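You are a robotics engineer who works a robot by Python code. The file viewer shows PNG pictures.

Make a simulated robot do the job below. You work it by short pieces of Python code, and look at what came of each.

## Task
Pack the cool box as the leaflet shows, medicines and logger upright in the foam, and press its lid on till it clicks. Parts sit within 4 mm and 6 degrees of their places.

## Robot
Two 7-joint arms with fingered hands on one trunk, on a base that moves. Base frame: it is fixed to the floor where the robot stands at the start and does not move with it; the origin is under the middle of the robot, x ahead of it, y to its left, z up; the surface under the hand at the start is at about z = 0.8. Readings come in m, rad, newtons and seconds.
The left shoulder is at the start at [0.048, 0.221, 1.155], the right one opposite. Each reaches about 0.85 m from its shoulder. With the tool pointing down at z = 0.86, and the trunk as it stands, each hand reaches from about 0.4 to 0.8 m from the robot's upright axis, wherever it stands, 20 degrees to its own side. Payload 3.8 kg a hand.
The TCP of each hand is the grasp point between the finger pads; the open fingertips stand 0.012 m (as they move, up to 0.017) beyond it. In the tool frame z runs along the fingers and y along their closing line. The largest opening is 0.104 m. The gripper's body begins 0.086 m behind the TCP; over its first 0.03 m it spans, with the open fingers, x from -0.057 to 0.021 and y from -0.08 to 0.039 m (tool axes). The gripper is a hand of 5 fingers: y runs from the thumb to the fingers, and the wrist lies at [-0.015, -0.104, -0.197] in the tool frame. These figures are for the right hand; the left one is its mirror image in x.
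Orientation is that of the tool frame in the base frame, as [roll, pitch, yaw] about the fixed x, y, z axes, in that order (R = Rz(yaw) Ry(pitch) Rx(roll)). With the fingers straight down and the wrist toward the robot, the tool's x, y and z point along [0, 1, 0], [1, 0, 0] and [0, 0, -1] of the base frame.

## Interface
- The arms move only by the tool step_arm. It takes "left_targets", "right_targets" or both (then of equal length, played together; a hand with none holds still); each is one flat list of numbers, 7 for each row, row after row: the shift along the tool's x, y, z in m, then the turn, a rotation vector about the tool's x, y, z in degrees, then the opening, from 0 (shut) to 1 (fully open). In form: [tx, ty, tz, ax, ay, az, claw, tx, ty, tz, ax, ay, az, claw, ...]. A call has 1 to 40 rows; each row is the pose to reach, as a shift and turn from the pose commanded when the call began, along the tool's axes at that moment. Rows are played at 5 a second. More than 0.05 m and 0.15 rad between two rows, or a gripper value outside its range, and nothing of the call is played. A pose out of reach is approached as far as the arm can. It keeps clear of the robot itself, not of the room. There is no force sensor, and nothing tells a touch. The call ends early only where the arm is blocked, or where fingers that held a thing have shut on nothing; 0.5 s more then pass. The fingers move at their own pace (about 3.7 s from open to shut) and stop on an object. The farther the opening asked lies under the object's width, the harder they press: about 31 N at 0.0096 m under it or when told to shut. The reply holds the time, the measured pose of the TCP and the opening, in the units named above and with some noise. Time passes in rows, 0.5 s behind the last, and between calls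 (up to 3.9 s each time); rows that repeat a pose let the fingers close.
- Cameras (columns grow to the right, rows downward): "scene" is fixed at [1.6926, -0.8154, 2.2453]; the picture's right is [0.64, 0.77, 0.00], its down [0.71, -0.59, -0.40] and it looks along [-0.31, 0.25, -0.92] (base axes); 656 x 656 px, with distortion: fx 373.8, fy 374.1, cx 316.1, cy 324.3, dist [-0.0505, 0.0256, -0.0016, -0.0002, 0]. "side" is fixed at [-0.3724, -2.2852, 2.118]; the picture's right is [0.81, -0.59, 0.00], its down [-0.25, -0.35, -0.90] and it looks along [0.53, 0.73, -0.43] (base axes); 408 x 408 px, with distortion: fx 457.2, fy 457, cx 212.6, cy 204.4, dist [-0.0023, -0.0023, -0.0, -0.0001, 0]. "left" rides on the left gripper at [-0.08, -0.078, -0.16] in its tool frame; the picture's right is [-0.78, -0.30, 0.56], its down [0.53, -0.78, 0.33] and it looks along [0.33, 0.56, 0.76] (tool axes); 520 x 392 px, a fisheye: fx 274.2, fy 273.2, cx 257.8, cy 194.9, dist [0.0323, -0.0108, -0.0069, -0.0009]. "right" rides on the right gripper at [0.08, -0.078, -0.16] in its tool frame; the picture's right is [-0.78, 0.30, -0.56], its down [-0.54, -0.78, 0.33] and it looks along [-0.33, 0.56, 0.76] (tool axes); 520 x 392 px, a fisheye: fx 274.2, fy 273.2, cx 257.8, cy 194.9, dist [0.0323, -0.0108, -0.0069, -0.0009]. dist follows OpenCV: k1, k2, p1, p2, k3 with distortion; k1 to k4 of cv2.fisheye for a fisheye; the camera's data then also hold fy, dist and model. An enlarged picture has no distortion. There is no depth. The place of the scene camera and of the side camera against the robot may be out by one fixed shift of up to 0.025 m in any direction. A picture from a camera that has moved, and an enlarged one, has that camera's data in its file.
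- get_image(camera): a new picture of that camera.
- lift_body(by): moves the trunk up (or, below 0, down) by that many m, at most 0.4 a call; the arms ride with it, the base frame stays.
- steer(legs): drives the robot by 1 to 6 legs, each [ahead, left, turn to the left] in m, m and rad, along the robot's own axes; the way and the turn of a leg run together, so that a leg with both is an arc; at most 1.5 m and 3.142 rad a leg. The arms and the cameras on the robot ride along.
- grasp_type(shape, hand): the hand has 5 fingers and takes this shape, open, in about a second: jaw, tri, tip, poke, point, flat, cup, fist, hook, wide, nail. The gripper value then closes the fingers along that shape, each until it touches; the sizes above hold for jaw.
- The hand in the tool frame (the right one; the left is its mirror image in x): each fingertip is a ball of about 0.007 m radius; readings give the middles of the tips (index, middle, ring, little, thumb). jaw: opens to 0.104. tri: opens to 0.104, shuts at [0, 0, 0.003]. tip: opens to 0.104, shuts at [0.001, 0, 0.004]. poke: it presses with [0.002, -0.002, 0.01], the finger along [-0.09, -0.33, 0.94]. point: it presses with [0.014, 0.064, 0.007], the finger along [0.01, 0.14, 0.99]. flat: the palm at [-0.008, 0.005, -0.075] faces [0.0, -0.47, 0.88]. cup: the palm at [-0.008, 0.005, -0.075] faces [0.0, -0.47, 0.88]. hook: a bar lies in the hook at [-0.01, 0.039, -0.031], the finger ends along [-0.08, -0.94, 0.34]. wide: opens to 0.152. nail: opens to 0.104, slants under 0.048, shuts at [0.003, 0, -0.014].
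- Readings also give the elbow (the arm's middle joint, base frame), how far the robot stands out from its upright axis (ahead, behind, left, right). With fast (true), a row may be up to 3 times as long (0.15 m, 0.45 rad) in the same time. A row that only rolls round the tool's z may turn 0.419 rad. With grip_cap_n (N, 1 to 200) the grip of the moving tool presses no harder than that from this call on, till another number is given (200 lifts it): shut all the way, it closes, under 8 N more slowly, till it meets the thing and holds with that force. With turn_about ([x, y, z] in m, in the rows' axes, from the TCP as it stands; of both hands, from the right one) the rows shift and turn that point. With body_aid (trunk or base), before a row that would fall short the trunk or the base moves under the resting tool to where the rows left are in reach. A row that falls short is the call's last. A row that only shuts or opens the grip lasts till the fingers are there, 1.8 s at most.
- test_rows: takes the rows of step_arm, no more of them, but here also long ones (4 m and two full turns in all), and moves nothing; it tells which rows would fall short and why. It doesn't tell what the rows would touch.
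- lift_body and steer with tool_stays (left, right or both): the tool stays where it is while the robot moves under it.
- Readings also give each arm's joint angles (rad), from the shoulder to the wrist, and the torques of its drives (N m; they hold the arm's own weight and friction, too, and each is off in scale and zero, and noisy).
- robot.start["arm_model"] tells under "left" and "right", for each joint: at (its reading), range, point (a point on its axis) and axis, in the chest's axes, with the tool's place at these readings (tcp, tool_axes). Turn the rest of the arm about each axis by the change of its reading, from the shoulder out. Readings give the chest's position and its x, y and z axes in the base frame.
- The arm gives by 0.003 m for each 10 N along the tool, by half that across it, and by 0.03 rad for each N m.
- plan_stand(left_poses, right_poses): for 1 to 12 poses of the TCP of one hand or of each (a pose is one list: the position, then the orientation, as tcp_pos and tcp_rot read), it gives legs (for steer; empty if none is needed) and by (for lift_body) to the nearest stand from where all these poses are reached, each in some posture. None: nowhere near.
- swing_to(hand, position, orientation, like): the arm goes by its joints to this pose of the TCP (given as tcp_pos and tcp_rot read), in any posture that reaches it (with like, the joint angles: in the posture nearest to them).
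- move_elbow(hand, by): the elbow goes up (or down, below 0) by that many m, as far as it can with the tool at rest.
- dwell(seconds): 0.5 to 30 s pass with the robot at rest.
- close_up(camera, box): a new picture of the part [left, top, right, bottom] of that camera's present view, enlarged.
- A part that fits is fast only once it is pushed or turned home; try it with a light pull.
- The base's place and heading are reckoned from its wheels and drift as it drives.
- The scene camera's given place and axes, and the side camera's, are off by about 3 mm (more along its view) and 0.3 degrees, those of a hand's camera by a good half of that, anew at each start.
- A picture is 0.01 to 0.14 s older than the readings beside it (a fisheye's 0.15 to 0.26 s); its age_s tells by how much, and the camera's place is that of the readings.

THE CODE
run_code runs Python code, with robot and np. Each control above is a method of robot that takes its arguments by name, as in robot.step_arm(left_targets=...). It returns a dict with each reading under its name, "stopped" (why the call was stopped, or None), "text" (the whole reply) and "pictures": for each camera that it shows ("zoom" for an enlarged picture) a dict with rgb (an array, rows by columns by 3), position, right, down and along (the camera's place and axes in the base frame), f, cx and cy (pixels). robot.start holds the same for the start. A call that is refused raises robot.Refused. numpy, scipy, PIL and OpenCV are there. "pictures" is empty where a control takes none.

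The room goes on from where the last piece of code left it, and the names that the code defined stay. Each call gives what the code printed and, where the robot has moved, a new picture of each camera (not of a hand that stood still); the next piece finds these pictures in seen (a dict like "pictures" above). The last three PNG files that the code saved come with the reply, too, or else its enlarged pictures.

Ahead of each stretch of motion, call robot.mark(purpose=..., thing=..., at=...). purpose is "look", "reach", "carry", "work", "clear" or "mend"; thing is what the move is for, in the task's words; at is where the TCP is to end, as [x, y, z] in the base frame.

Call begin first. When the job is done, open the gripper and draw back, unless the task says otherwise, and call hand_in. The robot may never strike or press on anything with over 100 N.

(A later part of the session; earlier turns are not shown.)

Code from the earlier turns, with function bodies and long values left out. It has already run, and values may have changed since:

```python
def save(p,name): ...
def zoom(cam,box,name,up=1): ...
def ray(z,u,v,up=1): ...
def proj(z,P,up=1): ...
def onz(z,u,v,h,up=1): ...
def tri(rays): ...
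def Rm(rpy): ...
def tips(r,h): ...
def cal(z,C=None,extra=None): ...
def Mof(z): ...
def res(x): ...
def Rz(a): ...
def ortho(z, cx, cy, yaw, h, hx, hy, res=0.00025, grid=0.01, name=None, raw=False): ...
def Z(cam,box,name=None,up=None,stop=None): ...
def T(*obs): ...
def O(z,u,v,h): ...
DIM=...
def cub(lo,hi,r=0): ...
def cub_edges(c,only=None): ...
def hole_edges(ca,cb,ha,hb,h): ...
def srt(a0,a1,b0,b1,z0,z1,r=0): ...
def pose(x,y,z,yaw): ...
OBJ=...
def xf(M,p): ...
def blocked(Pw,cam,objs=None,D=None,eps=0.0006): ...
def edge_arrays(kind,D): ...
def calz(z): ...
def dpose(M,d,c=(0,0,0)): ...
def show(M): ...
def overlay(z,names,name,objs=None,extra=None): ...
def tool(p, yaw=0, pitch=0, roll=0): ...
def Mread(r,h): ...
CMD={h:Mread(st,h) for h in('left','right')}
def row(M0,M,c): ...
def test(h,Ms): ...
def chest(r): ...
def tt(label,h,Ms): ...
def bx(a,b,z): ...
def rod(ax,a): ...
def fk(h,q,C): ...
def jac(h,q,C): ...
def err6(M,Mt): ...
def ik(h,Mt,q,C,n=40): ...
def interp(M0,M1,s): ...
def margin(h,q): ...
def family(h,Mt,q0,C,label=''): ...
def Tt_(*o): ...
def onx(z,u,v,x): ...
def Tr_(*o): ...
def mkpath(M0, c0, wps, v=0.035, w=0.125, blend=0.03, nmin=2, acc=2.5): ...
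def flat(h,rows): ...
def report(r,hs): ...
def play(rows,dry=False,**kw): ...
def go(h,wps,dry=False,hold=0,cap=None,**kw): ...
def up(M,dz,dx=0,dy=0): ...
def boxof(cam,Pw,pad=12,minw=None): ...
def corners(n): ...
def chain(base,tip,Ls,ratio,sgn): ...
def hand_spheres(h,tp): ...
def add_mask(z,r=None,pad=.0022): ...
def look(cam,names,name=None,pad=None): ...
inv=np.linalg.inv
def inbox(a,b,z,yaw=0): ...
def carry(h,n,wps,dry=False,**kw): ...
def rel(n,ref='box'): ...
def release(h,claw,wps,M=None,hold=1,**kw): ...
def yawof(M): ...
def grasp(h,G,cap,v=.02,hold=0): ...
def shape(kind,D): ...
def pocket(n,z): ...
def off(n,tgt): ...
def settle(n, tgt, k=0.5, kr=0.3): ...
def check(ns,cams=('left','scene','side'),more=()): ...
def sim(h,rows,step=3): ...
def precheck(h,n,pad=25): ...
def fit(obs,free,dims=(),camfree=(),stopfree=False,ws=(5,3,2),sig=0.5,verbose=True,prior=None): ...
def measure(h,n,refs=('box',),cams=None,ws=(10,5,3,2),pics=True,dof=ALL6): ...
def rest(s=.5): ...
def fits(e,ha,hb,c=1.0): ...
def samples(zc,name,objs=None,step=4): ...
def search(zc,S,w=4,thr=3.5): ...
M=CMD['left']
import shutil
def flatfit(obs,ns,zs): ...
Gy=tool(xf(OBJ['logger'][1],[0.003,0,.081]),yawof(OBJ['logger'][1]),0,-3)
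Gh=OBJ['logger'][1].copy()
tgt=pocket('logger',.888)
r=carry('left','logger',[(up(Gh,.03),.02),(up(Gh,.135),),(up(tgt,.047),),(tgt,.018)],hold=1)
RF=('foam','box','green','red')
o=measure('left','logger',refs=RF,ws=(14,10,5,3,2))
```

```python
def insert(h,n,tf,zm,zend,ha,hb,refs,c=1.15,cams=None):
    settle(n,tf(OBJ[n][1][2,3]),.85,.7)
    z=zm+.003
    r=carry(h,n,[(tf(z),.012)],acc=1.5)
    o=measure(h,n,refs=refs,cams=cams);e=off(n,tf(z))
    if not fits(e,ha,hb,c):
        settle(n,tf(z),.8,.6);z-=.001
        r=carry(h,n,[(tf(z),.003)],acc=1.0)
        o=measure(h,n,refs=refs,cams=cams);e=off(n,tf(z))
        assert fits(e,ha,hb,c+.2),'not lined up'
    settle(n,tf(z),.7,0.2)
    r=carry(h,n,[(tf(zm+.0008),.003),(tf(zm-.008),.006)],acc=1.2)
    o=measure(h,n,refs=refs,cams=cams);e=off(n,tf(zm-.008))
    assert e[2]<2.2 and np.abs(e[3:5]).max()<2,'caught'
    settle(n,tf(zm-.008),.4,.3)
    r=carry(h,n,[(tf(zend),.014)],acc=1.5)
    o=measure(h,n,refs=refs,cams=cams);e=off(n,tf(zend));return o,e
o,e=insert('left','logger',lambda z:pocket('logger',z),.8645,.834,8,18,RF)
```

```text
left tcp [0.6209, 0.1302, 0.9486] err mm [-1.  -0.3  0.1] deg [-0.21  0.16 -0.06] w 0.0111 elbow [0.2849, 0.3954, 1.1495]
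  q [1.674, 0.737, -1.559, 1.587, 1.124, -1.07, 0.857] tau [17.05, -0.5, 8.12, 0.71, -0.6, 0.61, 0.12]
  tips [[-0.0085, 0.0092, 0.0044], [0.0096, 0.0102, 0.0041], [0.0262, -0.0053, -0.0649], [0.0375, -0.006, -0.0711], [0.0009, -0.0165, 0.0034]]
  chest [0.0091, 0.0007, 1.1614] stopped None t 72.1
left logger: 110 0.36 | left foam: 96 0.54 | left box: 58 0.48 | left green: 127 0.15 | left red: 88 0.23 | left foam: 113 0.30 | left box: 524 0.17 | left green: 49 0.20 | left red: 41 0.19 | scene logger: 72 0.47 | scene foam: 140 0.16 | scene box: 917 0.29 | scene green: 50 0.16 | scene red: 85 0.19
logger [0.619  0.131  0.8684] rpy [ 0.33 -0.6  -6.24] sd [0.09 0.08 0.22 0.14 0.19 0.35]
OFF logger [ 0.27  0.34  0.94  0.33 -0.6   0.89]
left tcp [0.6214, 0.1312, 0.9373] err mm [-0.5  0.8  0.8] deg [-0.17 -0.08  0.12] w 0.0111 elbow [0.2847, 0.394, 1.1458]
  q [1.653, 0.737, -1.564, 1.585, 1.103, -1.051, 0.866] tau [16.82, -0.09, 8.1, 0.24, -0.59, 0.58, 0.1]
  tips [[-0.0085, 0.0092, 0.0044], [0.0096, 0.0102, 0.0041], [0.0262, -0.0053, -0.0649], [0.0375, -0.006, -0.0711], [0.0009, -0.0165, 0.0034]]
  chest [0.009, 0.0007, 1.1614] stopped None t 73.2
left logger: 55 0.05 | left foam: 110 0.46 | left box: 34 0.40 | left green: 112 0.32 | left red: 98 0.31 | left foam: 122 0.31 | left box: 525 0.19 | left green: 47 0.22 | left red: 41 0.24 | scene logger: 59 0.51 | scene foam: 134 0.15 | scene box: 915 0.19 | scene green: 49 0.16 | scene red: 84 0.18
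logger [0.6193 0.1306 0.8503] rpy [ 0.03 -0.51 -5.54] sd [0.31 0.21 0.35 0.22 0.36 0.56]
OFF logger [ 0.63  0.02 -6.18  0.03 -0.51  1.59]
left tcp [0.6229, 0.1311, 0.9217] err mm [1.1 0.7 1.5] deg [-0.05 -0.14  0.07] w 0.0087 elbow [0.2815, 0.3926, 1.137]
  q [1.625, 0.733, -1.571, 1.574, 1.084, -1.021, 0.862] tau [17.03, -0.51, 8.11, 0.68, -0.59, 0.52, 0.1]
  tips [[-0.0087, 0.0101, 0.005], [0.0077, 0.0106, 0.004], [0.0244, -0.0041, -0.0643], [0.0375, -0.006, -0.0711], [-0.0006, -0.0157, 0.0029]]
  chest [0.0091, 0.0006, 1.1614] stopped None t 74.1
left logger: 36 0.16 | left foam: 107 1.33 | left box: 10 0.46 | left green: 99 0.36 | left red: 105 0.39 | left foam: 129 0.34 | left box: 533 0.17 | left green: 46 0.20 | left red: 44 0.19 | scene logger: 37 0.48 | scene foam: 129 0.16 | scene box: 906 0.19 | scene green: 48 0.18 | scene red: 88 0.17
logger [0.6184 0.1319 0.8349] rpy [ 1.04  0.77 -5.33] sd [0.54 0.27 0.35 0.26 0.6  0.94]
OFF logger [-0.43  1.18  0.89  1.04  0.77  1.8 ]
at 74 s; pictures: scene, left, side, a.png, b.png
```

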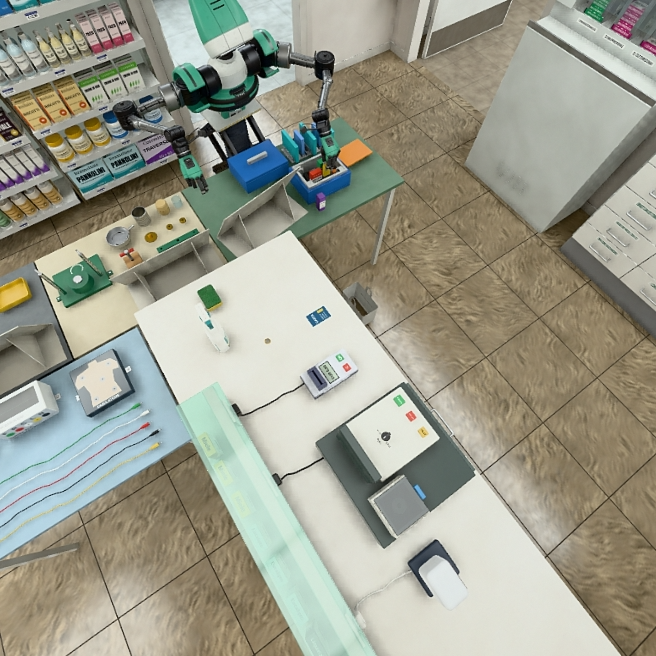

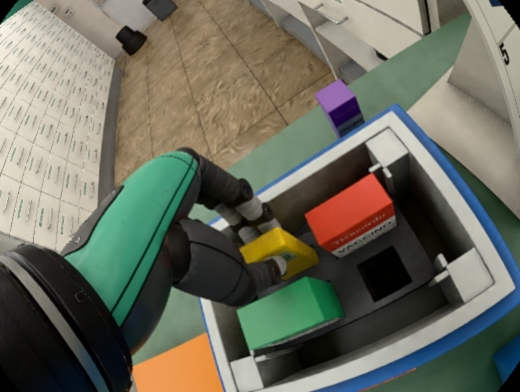

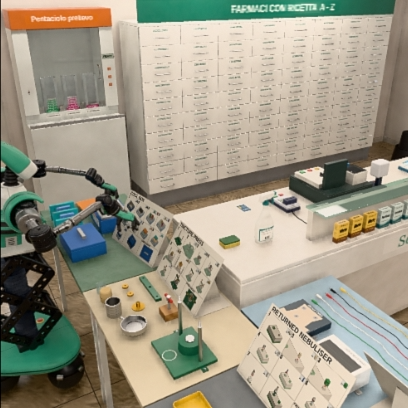

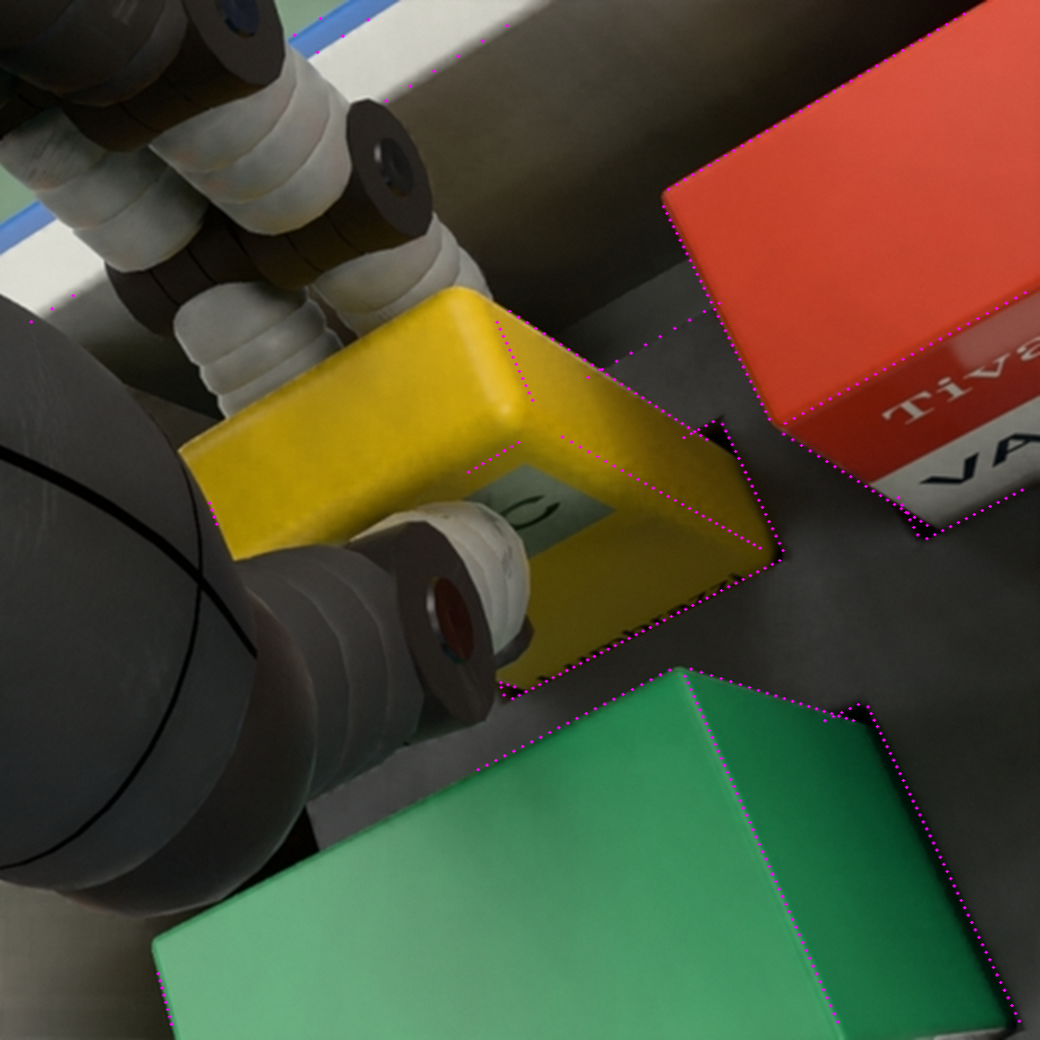

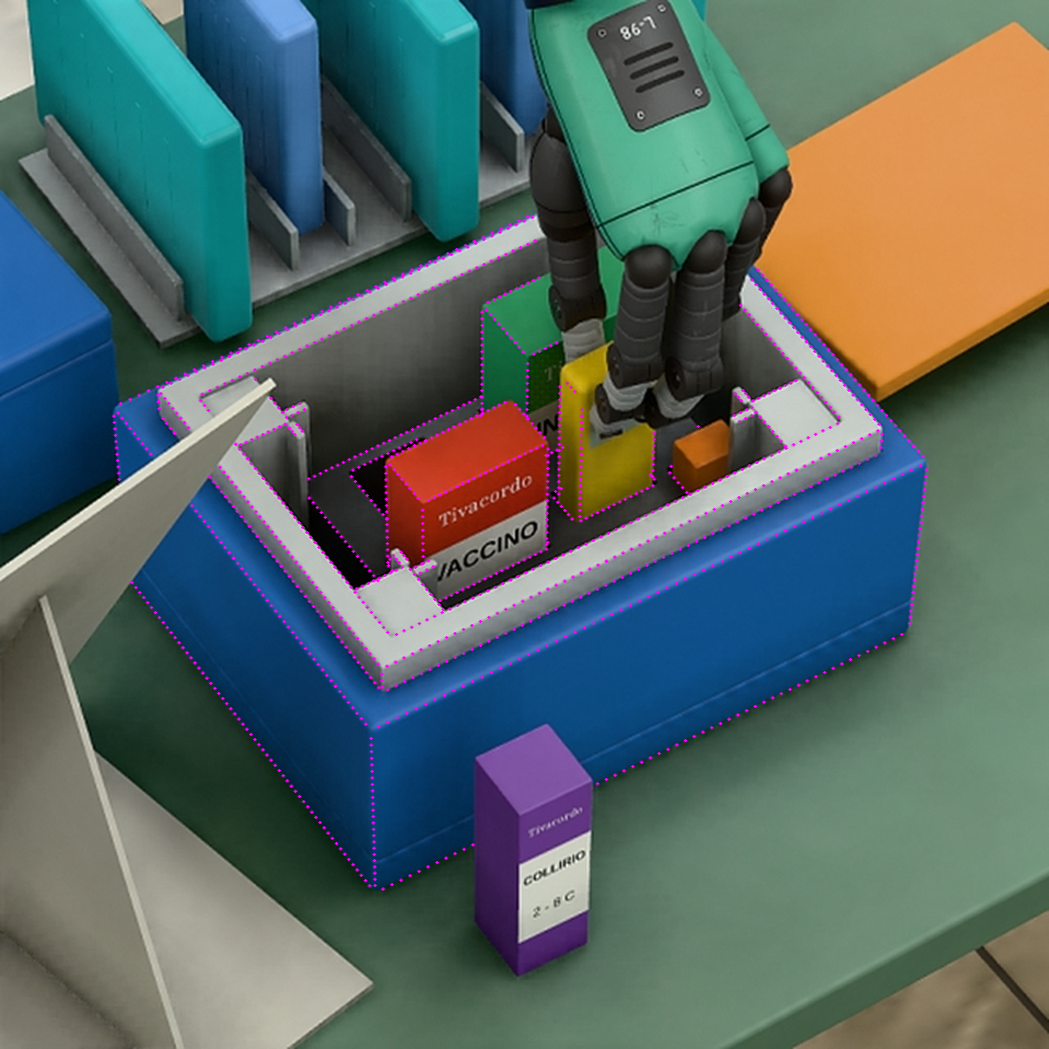

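```python
M=up(CMD['left'],-.0055)
r=play({'left':[(M,0),(M,0),(M,.22),(M,.22)]})
robot.mark(purpose='clear',thing='logger',at=up(M,.04)[:3,3].tolist())
r=go('left',[(up(M,.015),.22,.012),(up(M,.04),.3,.02)],acc=1.5)
OBJ['logger'][1]=pocket('logger',.824)
o=check(['logger','red','green'],cams=('left','scene'),more=['foam'])
for ro in(30,33,36,40):
    Gp=tool(xf(OBJ['purple'][1],[-.002,-.001,.0765]),yawof(OBJ['purple'][1])-90,0,ro)
    wp=[(up(Gp,.11,-.02,.02),.52),(up(Gp,.045),.52,.025),(Gp,.52)]
    go('left',wp,dry=True)
    print(ro,np.linalg.norm(xf(Gp,[.015,-.104,-.197])-[.048,.2216,1.155]))
sim('left',mkpath(CMD['left'],.3,wp))
```

```text
left tcp [0.6225, 0.1303, 0.9146] err mm [ 0.7 -0.1 -0.1] deg [-0.05 -0.14  0.07] w 0.0247 elbow [0.2822, 0.3937, 1.1348]
  q [1.614, 0.733, -1.574, 1.574, 1.072, -1.012, 0.869] tau [17.08, 0.11, 7.9, 0.72, -0.49, 0.43, 0.04]
  tips [[-0.0096, 0.0192, 0.0046], [0.0084, 0.0183, 0.0039], [0.025, -0.0066, -0.0567], [0.0355, -0.0075, -0.0637], [0.0003, -0.0196, 0.0028]]
  chest [0.009, 0.0006, 1.1614] stopped None t 76.2
left tcp [0.6218, 0.1302, 0.9532] err mm [-0.  -0.2 -1.5] deg [-0.06 -0.19  0.08] w 0.0309 elbow [0.2839, 0.3957, 1.1527]
  q [1.695, 0.738, -1.562, 1.587, 1.145, -1.073, 0.843] tau [17.15, -0.8, 8.18, -0.13, -0.46, 0.45, 0.0]
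  tips [[-0.0089, 0.0219, 0.0042], [0.0077, 0.0228, 0.0046], [0.025, -0.0066, -0.0567], [0.0362, -0.0073, -0.0624], [0.0004, -0.0232, 0.003]]
  chest [0.0075, -0.0002, 1.158] stopped None t 77.4
box [0.5944 0.1081 0.8   ] rpy [ 0.    0.   -7.62]
logger in box: mm [21.08 25.51 24.01] rpy [0.24 0.17 0.4 ]
red in box: mm [ 21.54 -36.86  24.31] rpy [0.16 0.32 0.61]
green in box: mm [-22.89  36.92  24.11] rpy [0.18 0.37 0.62]
foam in box: mm [-0.46  0.29 20.  ] rpy [0.   0.   0.49]
20 rows: every row is in reach
30 0.6208515241661383
20 rows: every row is in reach
33 0.612563366386348
20 rows: every row is in reach
36 0.604680348495967
21 rows: every row is in reach
40 0.5948655912613129
0 True [0.623 0.129 0.955] elbow [0.28 0.39 1.15] wrist [0.52 0.17 1.15] q [ 1.7   0.73 -1.56  1.57  1.15 -1.06  0.81]
3 True [0.637 0.11  0.961] elbow [0.29 0.39 1.15] wrist [0.53 0.16 1.15] q [ 1.7   0.71 -1.57  1.55  1.15 -0.94  0.54]
6 True [0.654 0.088 0.968] elbow [0.29 0.38 1.15] wrist [0.54 0.16 1.15] q [ 1.69  0.67 -1.57  1.5   1.23 -0.79  0.14]
9 True [0.671 0.066 0.974] elbow [0.3  0.37 1.15] wrist [0.55 0.15 1.14] q [ 1.68  0.62 -1.55  1.41  1.42 -0.69 -0.38]
12 True [0.688 0.044 0.981] elbow [0.31 0.34 1.14] wrist [0.58 0.15 1.14] q [ 1.63  0.54 -1.47  1.26  1.67 -0.71 -0.99]
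15 True [0.705 0.023 0.971] elbow [0.32 0.31 1.12] wrist [0.61 0.14 1.13] q [ 1.57  0.41 -1.38  1.06  1.82 -0.79 -1.48]
18 True [0.721 0.007 0.902] elbow [0.33 0.27 1.09] wrist [0.62 0.13 1.06] q [ 1.46  0.28 -1.36  0.84  1.86 -0.74 -1.68]
20 True [0.722 0.006 0.876] elbow [0.33 0.26 1.08] wrist [0.62 0.13 1.04] q [ 1.42  0.25 -1.35  0.79  1.87 -0.72 -1.74]
at 77 s; pictures: scene, left, side, a.png, b.png
```

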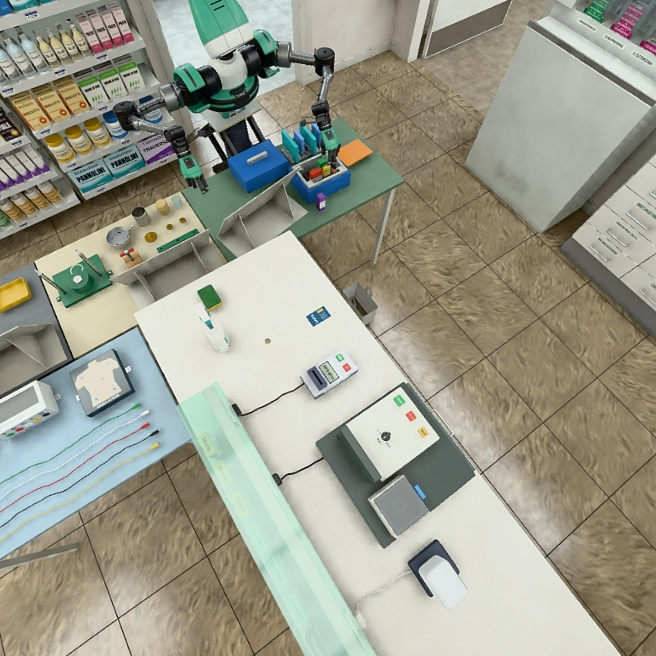

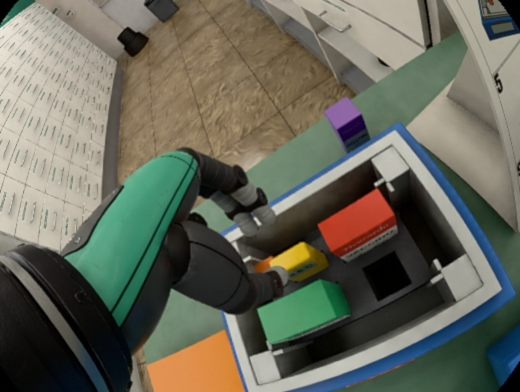

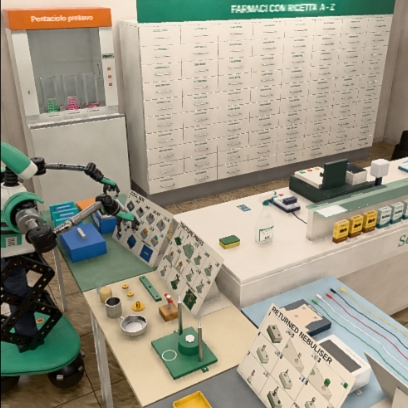

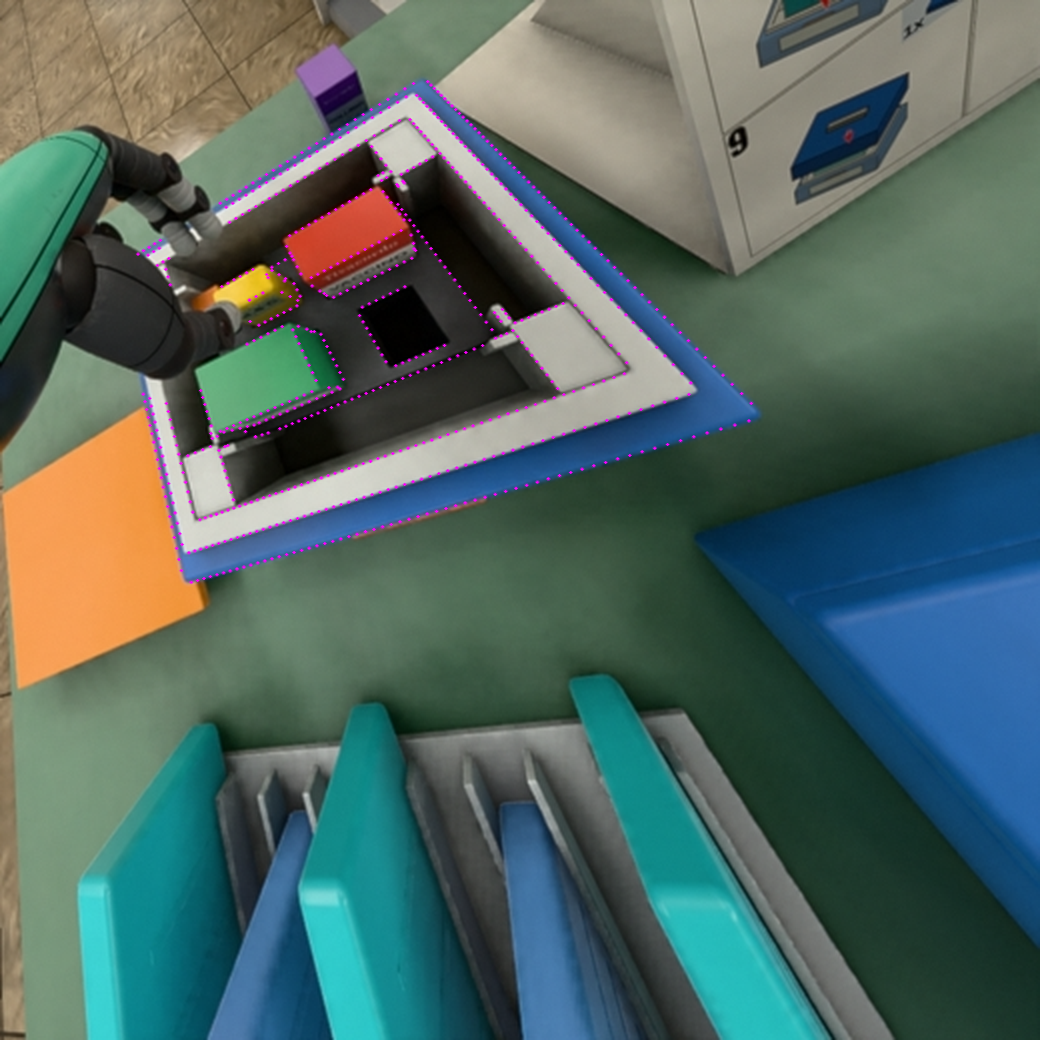

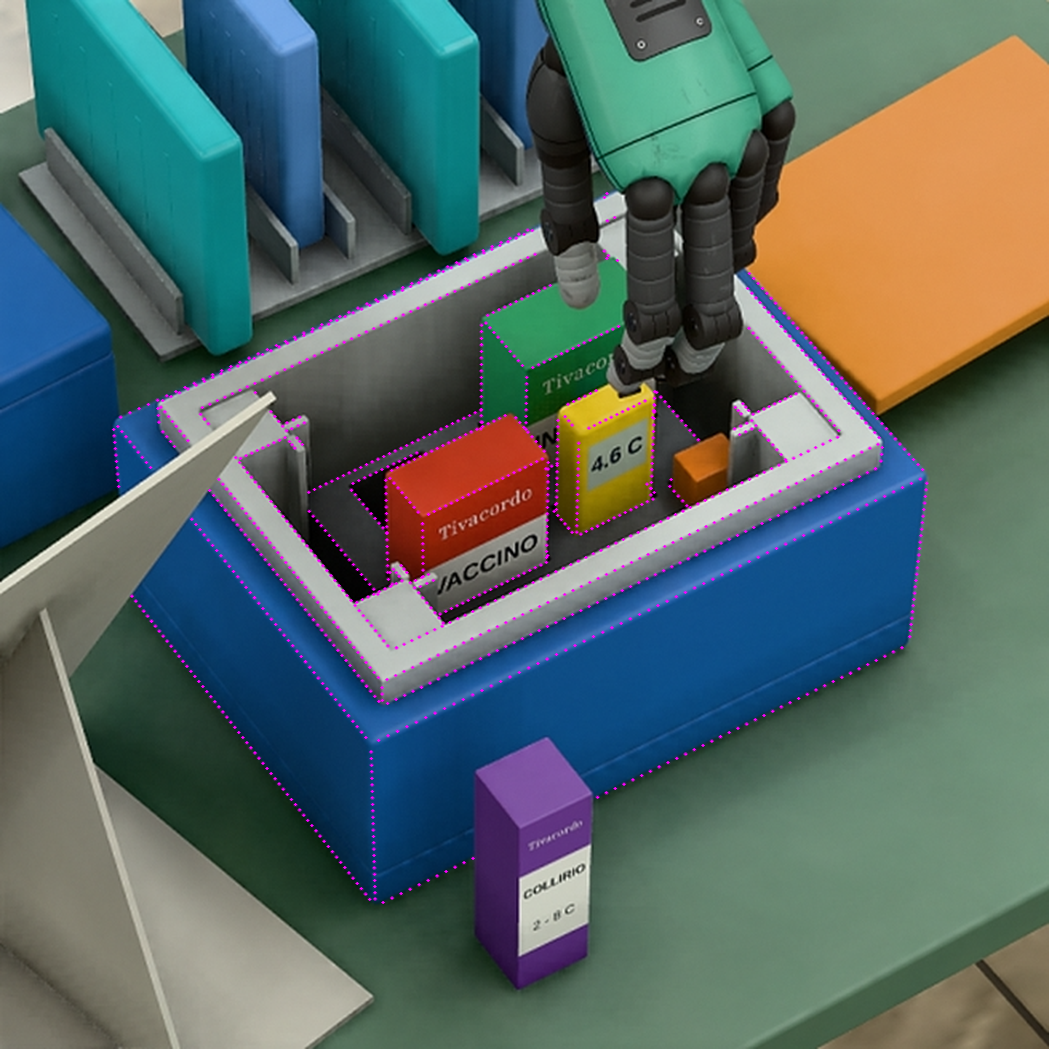

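```python
OBJ['box'][1]=pose(.5941,.1083,.8,-7.63)
flatfit(o,['logger','red','green','foam'],[.824,.824,.824,.82])
def tips_for(h,w,shp='tri'):
    y=w/2+.0068
    t=np.array([[-.0085,y,.004],[.0088,y,.004],[.025,-.007,-.056],[.036,-.008,-.063],[0,-y-.001,.003]])
    if shp=='jaw': t[:4]=[[-.006,y,.003],[.011,y,.004],[.028,y,0],[.043,y,-.014]]
    return t*[1 if h=='left' else -1,1,1]
def dist_to(Pw,n,objs=None):
    k,M=(objs or OBJ)[n];p=xf(inv(M),Pw);d=np.full(len(p),9.)
    for lo,hi,r_ in shape(k,DIM)[0]:
        q=np.maximum(lo-p,p-hi);d=np.minimum(d,np.linalg.norm(np.maximum(q,0),axis=1)+np.minimum(q.max(1),0))
    return d
def clear(h,rows,skip=(),w=None,shp='tri',lim=.03):
    best={}
    for i,(M,c) in enumerate(rows):
        S=hand_spheres(h,tips_for(h,w if w is not None else c*.103,shp));Pw=xf(M,S[:,:3])
        for n in OBJ:
            if n in skip: continue
            d=dist_to(Pw,n)-S[:,3];k=d.argmin()
            if d[k]<best.get(n,(lim,))[0]: best[n]=(round(float(d[k]),4),i,np.round(S[k,:3]*1000).tolist())
    print('clear',best)
Gp=tool(xf(OBJ['purple'][1],[-.002,-.001,.0765]),yawof(OBJ['purple'][1])-90,0,33)
wp=[(up(Gp,.085,-.015,.02),.5),(up(Gp,.04),.5,.02)]
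clear('left',mkpath(CMD['left'],.3,wp+[(Gp,.5)]))
Gi=inv(OBJ['purple'][1])@Gp
for zz in(.824,.828,.832): clear('left',[(pocket('purple',zz)@Gi,.38)],skip=['purple'])
robot.mark(purpose='reach',thing='purple medicine carton (eye drops)',at=Gp[:3,3].tolist())
r=go('left',wp)
d=precheck('left','purple')
Z('scene',[285,140,360,215],'b.png');
```

```text
logger in box: mm [21.32 25.23 24.  ] rpy [0.  0.  0.5]
red in box: mm [ 21.85 -36.98  24.  ] rpy [0.   0.   0.68]
green in box: mm [-22.45  36.72  24.  ] rpy [0.  0.  0.7]
foam in box: mm [-0.46  0.29 20.  ] rpy [0.   0.   0.51]
clear {'green': (0.0295, 0, [0.0, -23.0, 3.0]), 'logger': (0.0292, 4, [0.0, -26.0, 3.0]), 'purple': (0.0087, 19, [0.0, -34.0, 3.0]), 'box': (0.0139, 19, [-9.0, 42.0, -35.0])}
clear {'box': (-0.0017, 0, [-9.0, 34.0, -9.0]), 'foam': (0.0208, 0, [-8.0, 26.0, 4.0]), 'green': (-0.0036, 0, [0.0, -39.0, -21.0]), 'red': (0.0154, 0, [9.0, 26.0, 4.0])}
clear {'box': (0.0003, 0, [-9.0, 30.0, -2.0]), 'foam': (0.0248, 0, [-8.0, 26.0, 4.0]), 'green': (-0.0028, 0, [0.0, -38.0, -16.0]), 'red': (0.0154, 0, [9.0, 26.0, 4.0])}
clear {'box': (0.003, 0, [-9.0, 30.0, -2.0]), 'foam': (0.0288, 0, [-8.0, 26.0, 4.0]), 'green': (-0.0005, 0, [0.0, -38.0, -16.0]), 'red': (0.0154, 0, [9.0, 26.0, 4.0])}
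left tcp [0.7228, 0.0061, 0.9164] err mm [ 1.2 -0.1 -0.1] deg [-0.03  0.29  0.13] w 0.0511 elbow [0.3336, 0.2391, 1.1027]
  q [1.492, 0.162, -1.26, 0.641, 1.819, -0.932, -1.667] tau [20.27, -0.41, 4.78, 3.11, 0.51, 0.59, 0.11]
  tips [[-0.0089, 0.0332, 0.0044], [0.0081, 0.0327, 0.0033], [0.025, -0.0066, -0.0567], [0.0362, -0.0073, -0.0624], [0.0001, -0.0337, 0.0027]]
  chest [0.0085, -0.0003, 1.1591] stopped None t 81.5
left purple: 179 0.12
purple [0.725  0.0062 0.7981] rpy [ 0.    0.   -8.44] sd [0.5  0.36 0.39 0.46]
seen minus model, in commanded frame, mm [ 2.3  0.2 -3. ]
at 82 s; pictures: scene, left, side, a.png, b.png
```

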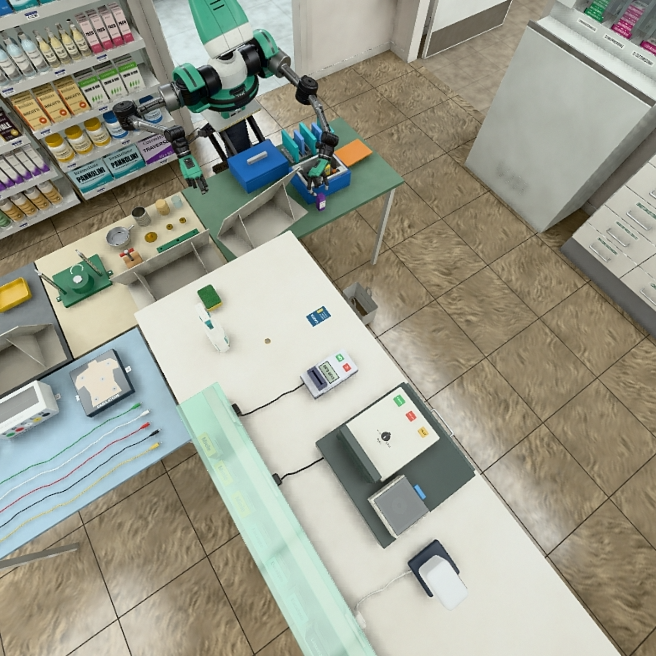

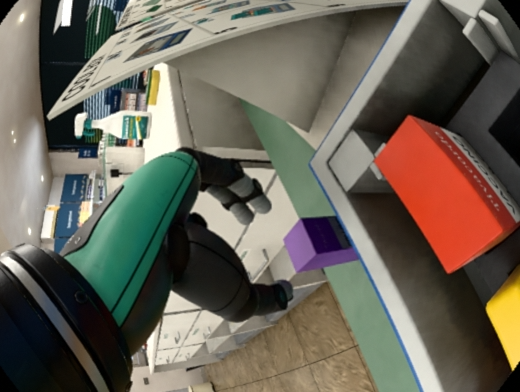

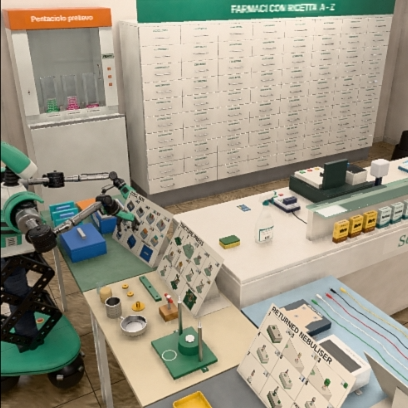

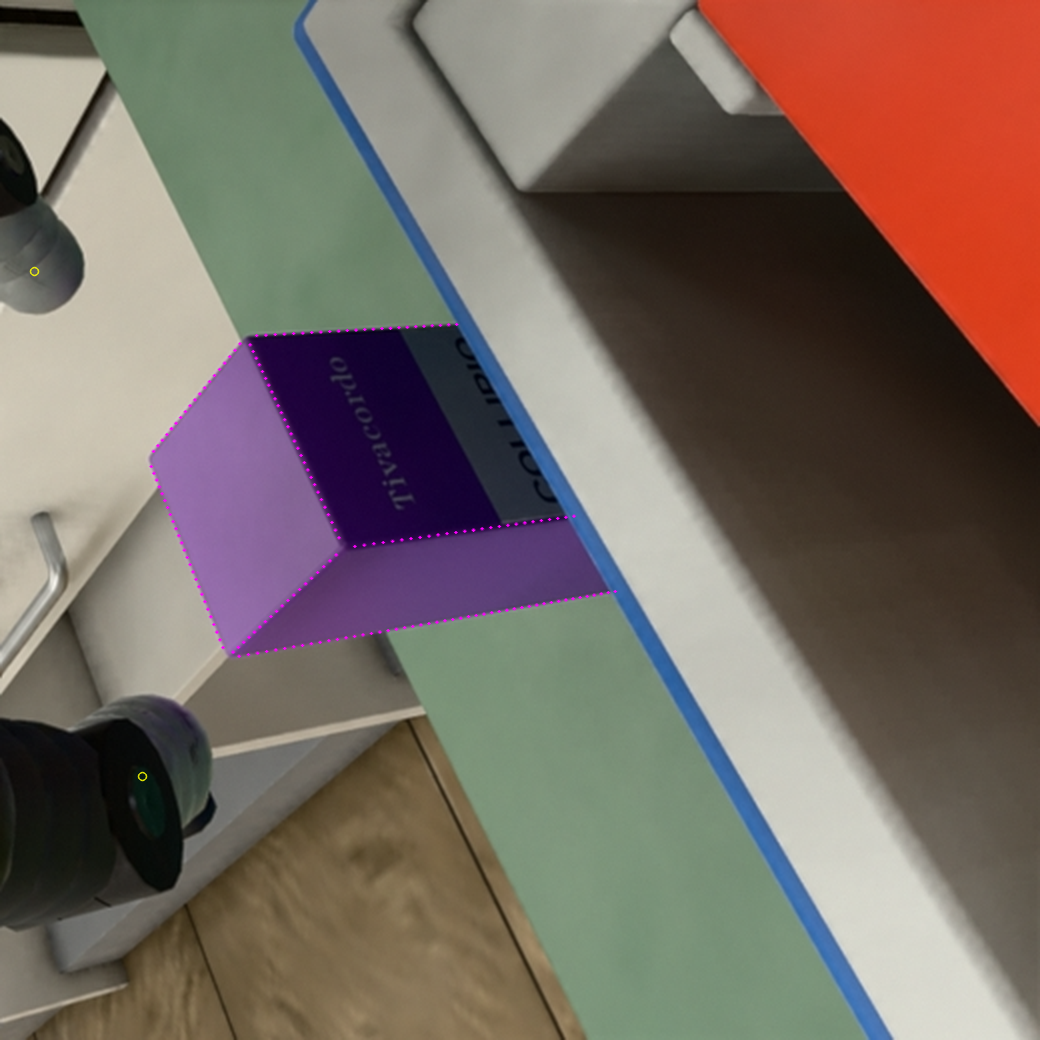

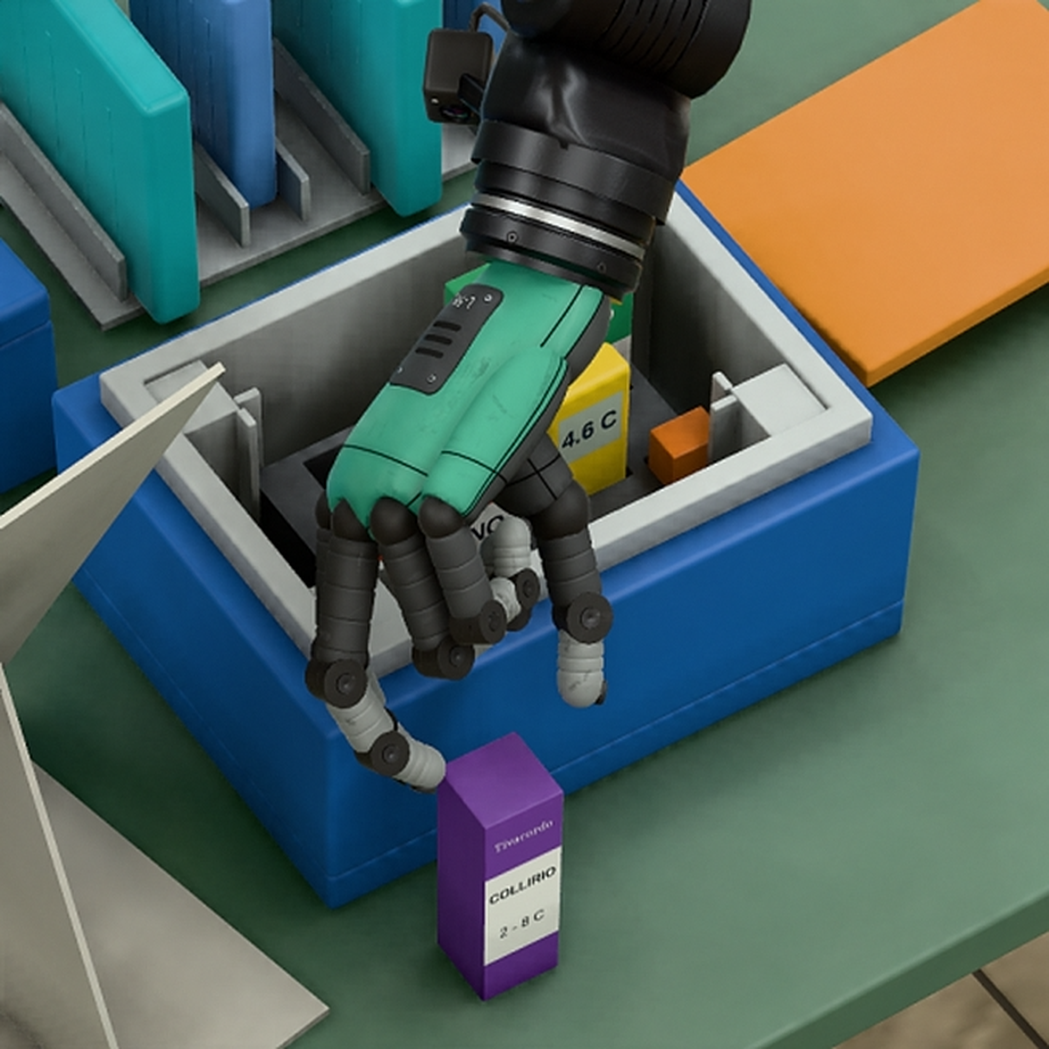

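```python
Gp=tool(xf(OBJ['purple'][1],[-.002,-.0012,.0768]),yawof(OBJ['purple'][1])-90,0,33)
r=grasp('left',Gp,11,hold=1)
o=measure('left','purple',refs=('box',),cams=('left','scene'))
print(xf(inv(OBJ['purple'][1]),tips(r,'left')))
Gh=OBJ['purple'][1].copy()
assert .02<r['left_grip_width']<.034 and Gh[2,2]>np.cos(np.radians(3))
robot.mark(purpose='carry',thing='purple medicine carton (eye drops)',at=pocket('purple',.909)[:3,3].tolist())
tgt=pocket('purple',.89)
wp=[(up(Gh,.03),.02),(up(Gh,.135,0,.015),),(up(tgt,.047),),(tgt,.018)]
Gi=inv(Gh)@CMD['left'];clear('left',mkpath(CMD['left'],0,[(a[0]@Gi,0)+a[1:] for a in wp]),skip=['purple'],w=.03)
def objclear(n,h,wp,lim=.03):
    Gi=inv(OBJ[n][1])@CMD[h];rows=mkpath(CMD[h],0,[(a[0]@Gi,0)+tuple(a[1:]) for a in wp]);A,B,_,_,Rr=edge_arrays(OBJ[n][0],DIM)
    t=np.linspace(0,1,25)[:,None,None];Pl=(A*(1-t)+B*t).reshape(-1,3);best={};Ms=[CMD[h]]+[m for m,c in rows]
    for i in range(len(Ms)-1):
      for s in(.5,1):
        Pw=xf(interp(Ms[i],Ms[i+1],s)@inv(Gi),Pl)
        for m in OBJ:
            if m==n: continue
            d=dist_to(Pw,m).min()-Rr[0]
            if d<best.get(m,(lim,))[0]: best[m]=(round(float(d),4),i)
    print('objclear',len(rows),best)
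objclear('purple','left',wp)
r=carry('left','purple',wp,hold=1)
RF=('foam','box','green','red','logger')
o=measure('left','purple',refs=RF,ws=(14,10,5,3,2));e=off('purple',tgt)
```

```text
left tcp [0.7216, 0.0059, 0.8769] err mm [ 0.  -0.1  0.1] deg [-0.14  0.25  0.3 ] w 0.0259 elbow [0.3322, 0.2258, 1.0865]
  q [1.433, 0.117, -1.232, 0.553, 1.819, -0.901, -1.761] tau [20.41, -1.29, 4.16, 3.25, 0.62, 0.49, 0.07]
  tips [[-0.0077, 0.0193, 0.004], [0.0086, 0.0191, 0.0044], [0.0244, -0.0069, -0.0627], [0.0363, -0.0064, -0.0674], [0.0005, -0.0229, 0.0031]]
  chest [0.0085, -0.0002, 1.1591] stopped None t 84.6
left purple: 22 0.15 | left box: 58 0.47 | left box: 275 0.23 | scene purple: 92 0.20 | scene box: 728 0.17
purple [0.7235 0.0079 0.7997] rpy [-0.18  0.33 -7.16] sd [0.21 0.17 0.12 0.17 0.21 0.43]
[[-0.0067 -0.0217  0.0696]
 [ 0.0072 -0.0218  0.0781]
 [-0.0157  0.0046  0.143 ]
 [-0.0083  0.004   0.1534]
 [ 0.0005  0.0204  0.0748]]
clear {'box': (0.0165, 0, [-9.0, 36.0, -33.0])}
objclear 15 {'box': (0.0153, 13), 'red': (0.0126, 11), 'green': (0.0277, 12), 'foam': (0.0255, 14)}
left tcp [0.5678, 0.0728, 0.9668] err mm [ 2.1  0.3 -0.2] deg [-0.17 -0.05 -0.06] w 0.0258 elbow [0.2608, 0.4252, 1.1196]
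  q [1.517, 0.866, -1.381, 1.765, 1.67, -0.822, -1.114] tau [14.65, -0.07, 8.2, 0.81, 0.24, 0.87, 0.07]
  tips [[-0.0077, 0.0193, 0.004], [0.0086, 0.0191, 0.0044], [0.0247, -0.0052, -0.0649], [0.0367, -0.0058, -0.0714], [0.0005, -0.0229, 0.0031]]
  chest [0.0085, -0.0002, 1.159] stopped None t 88.1
left purple: 169 0.34 | left foam: 150 0.63 | left box: 228 0.22 | left green: 87 0.20 | left red: 100 0.62 | left logger: 31 0.61 | left foam: 56 0.11 | left box: 633 0.15 | left green: 59 0.27 | left red: 24 0.28 | left logger: 19 0.15 | scene purple: 86 0.29 | scene foam: 115 0.17 | scene box: 995 0.27 | scene green: 95 0.26 | scene red: 89 0.20 | scene logger: 63 0.32
purple [0.5693 0.0738 0.8911] rpy [ 0.19 -0.22 -8.08] sd [0.14 0.09 0.09 0.12 0.2  0.26]
OFF purple [ 1.24 -0.64  1.05  0.19 -0.22 -0.96]
at 88 s; pictures: scene, left, side, a.png, b.png
```

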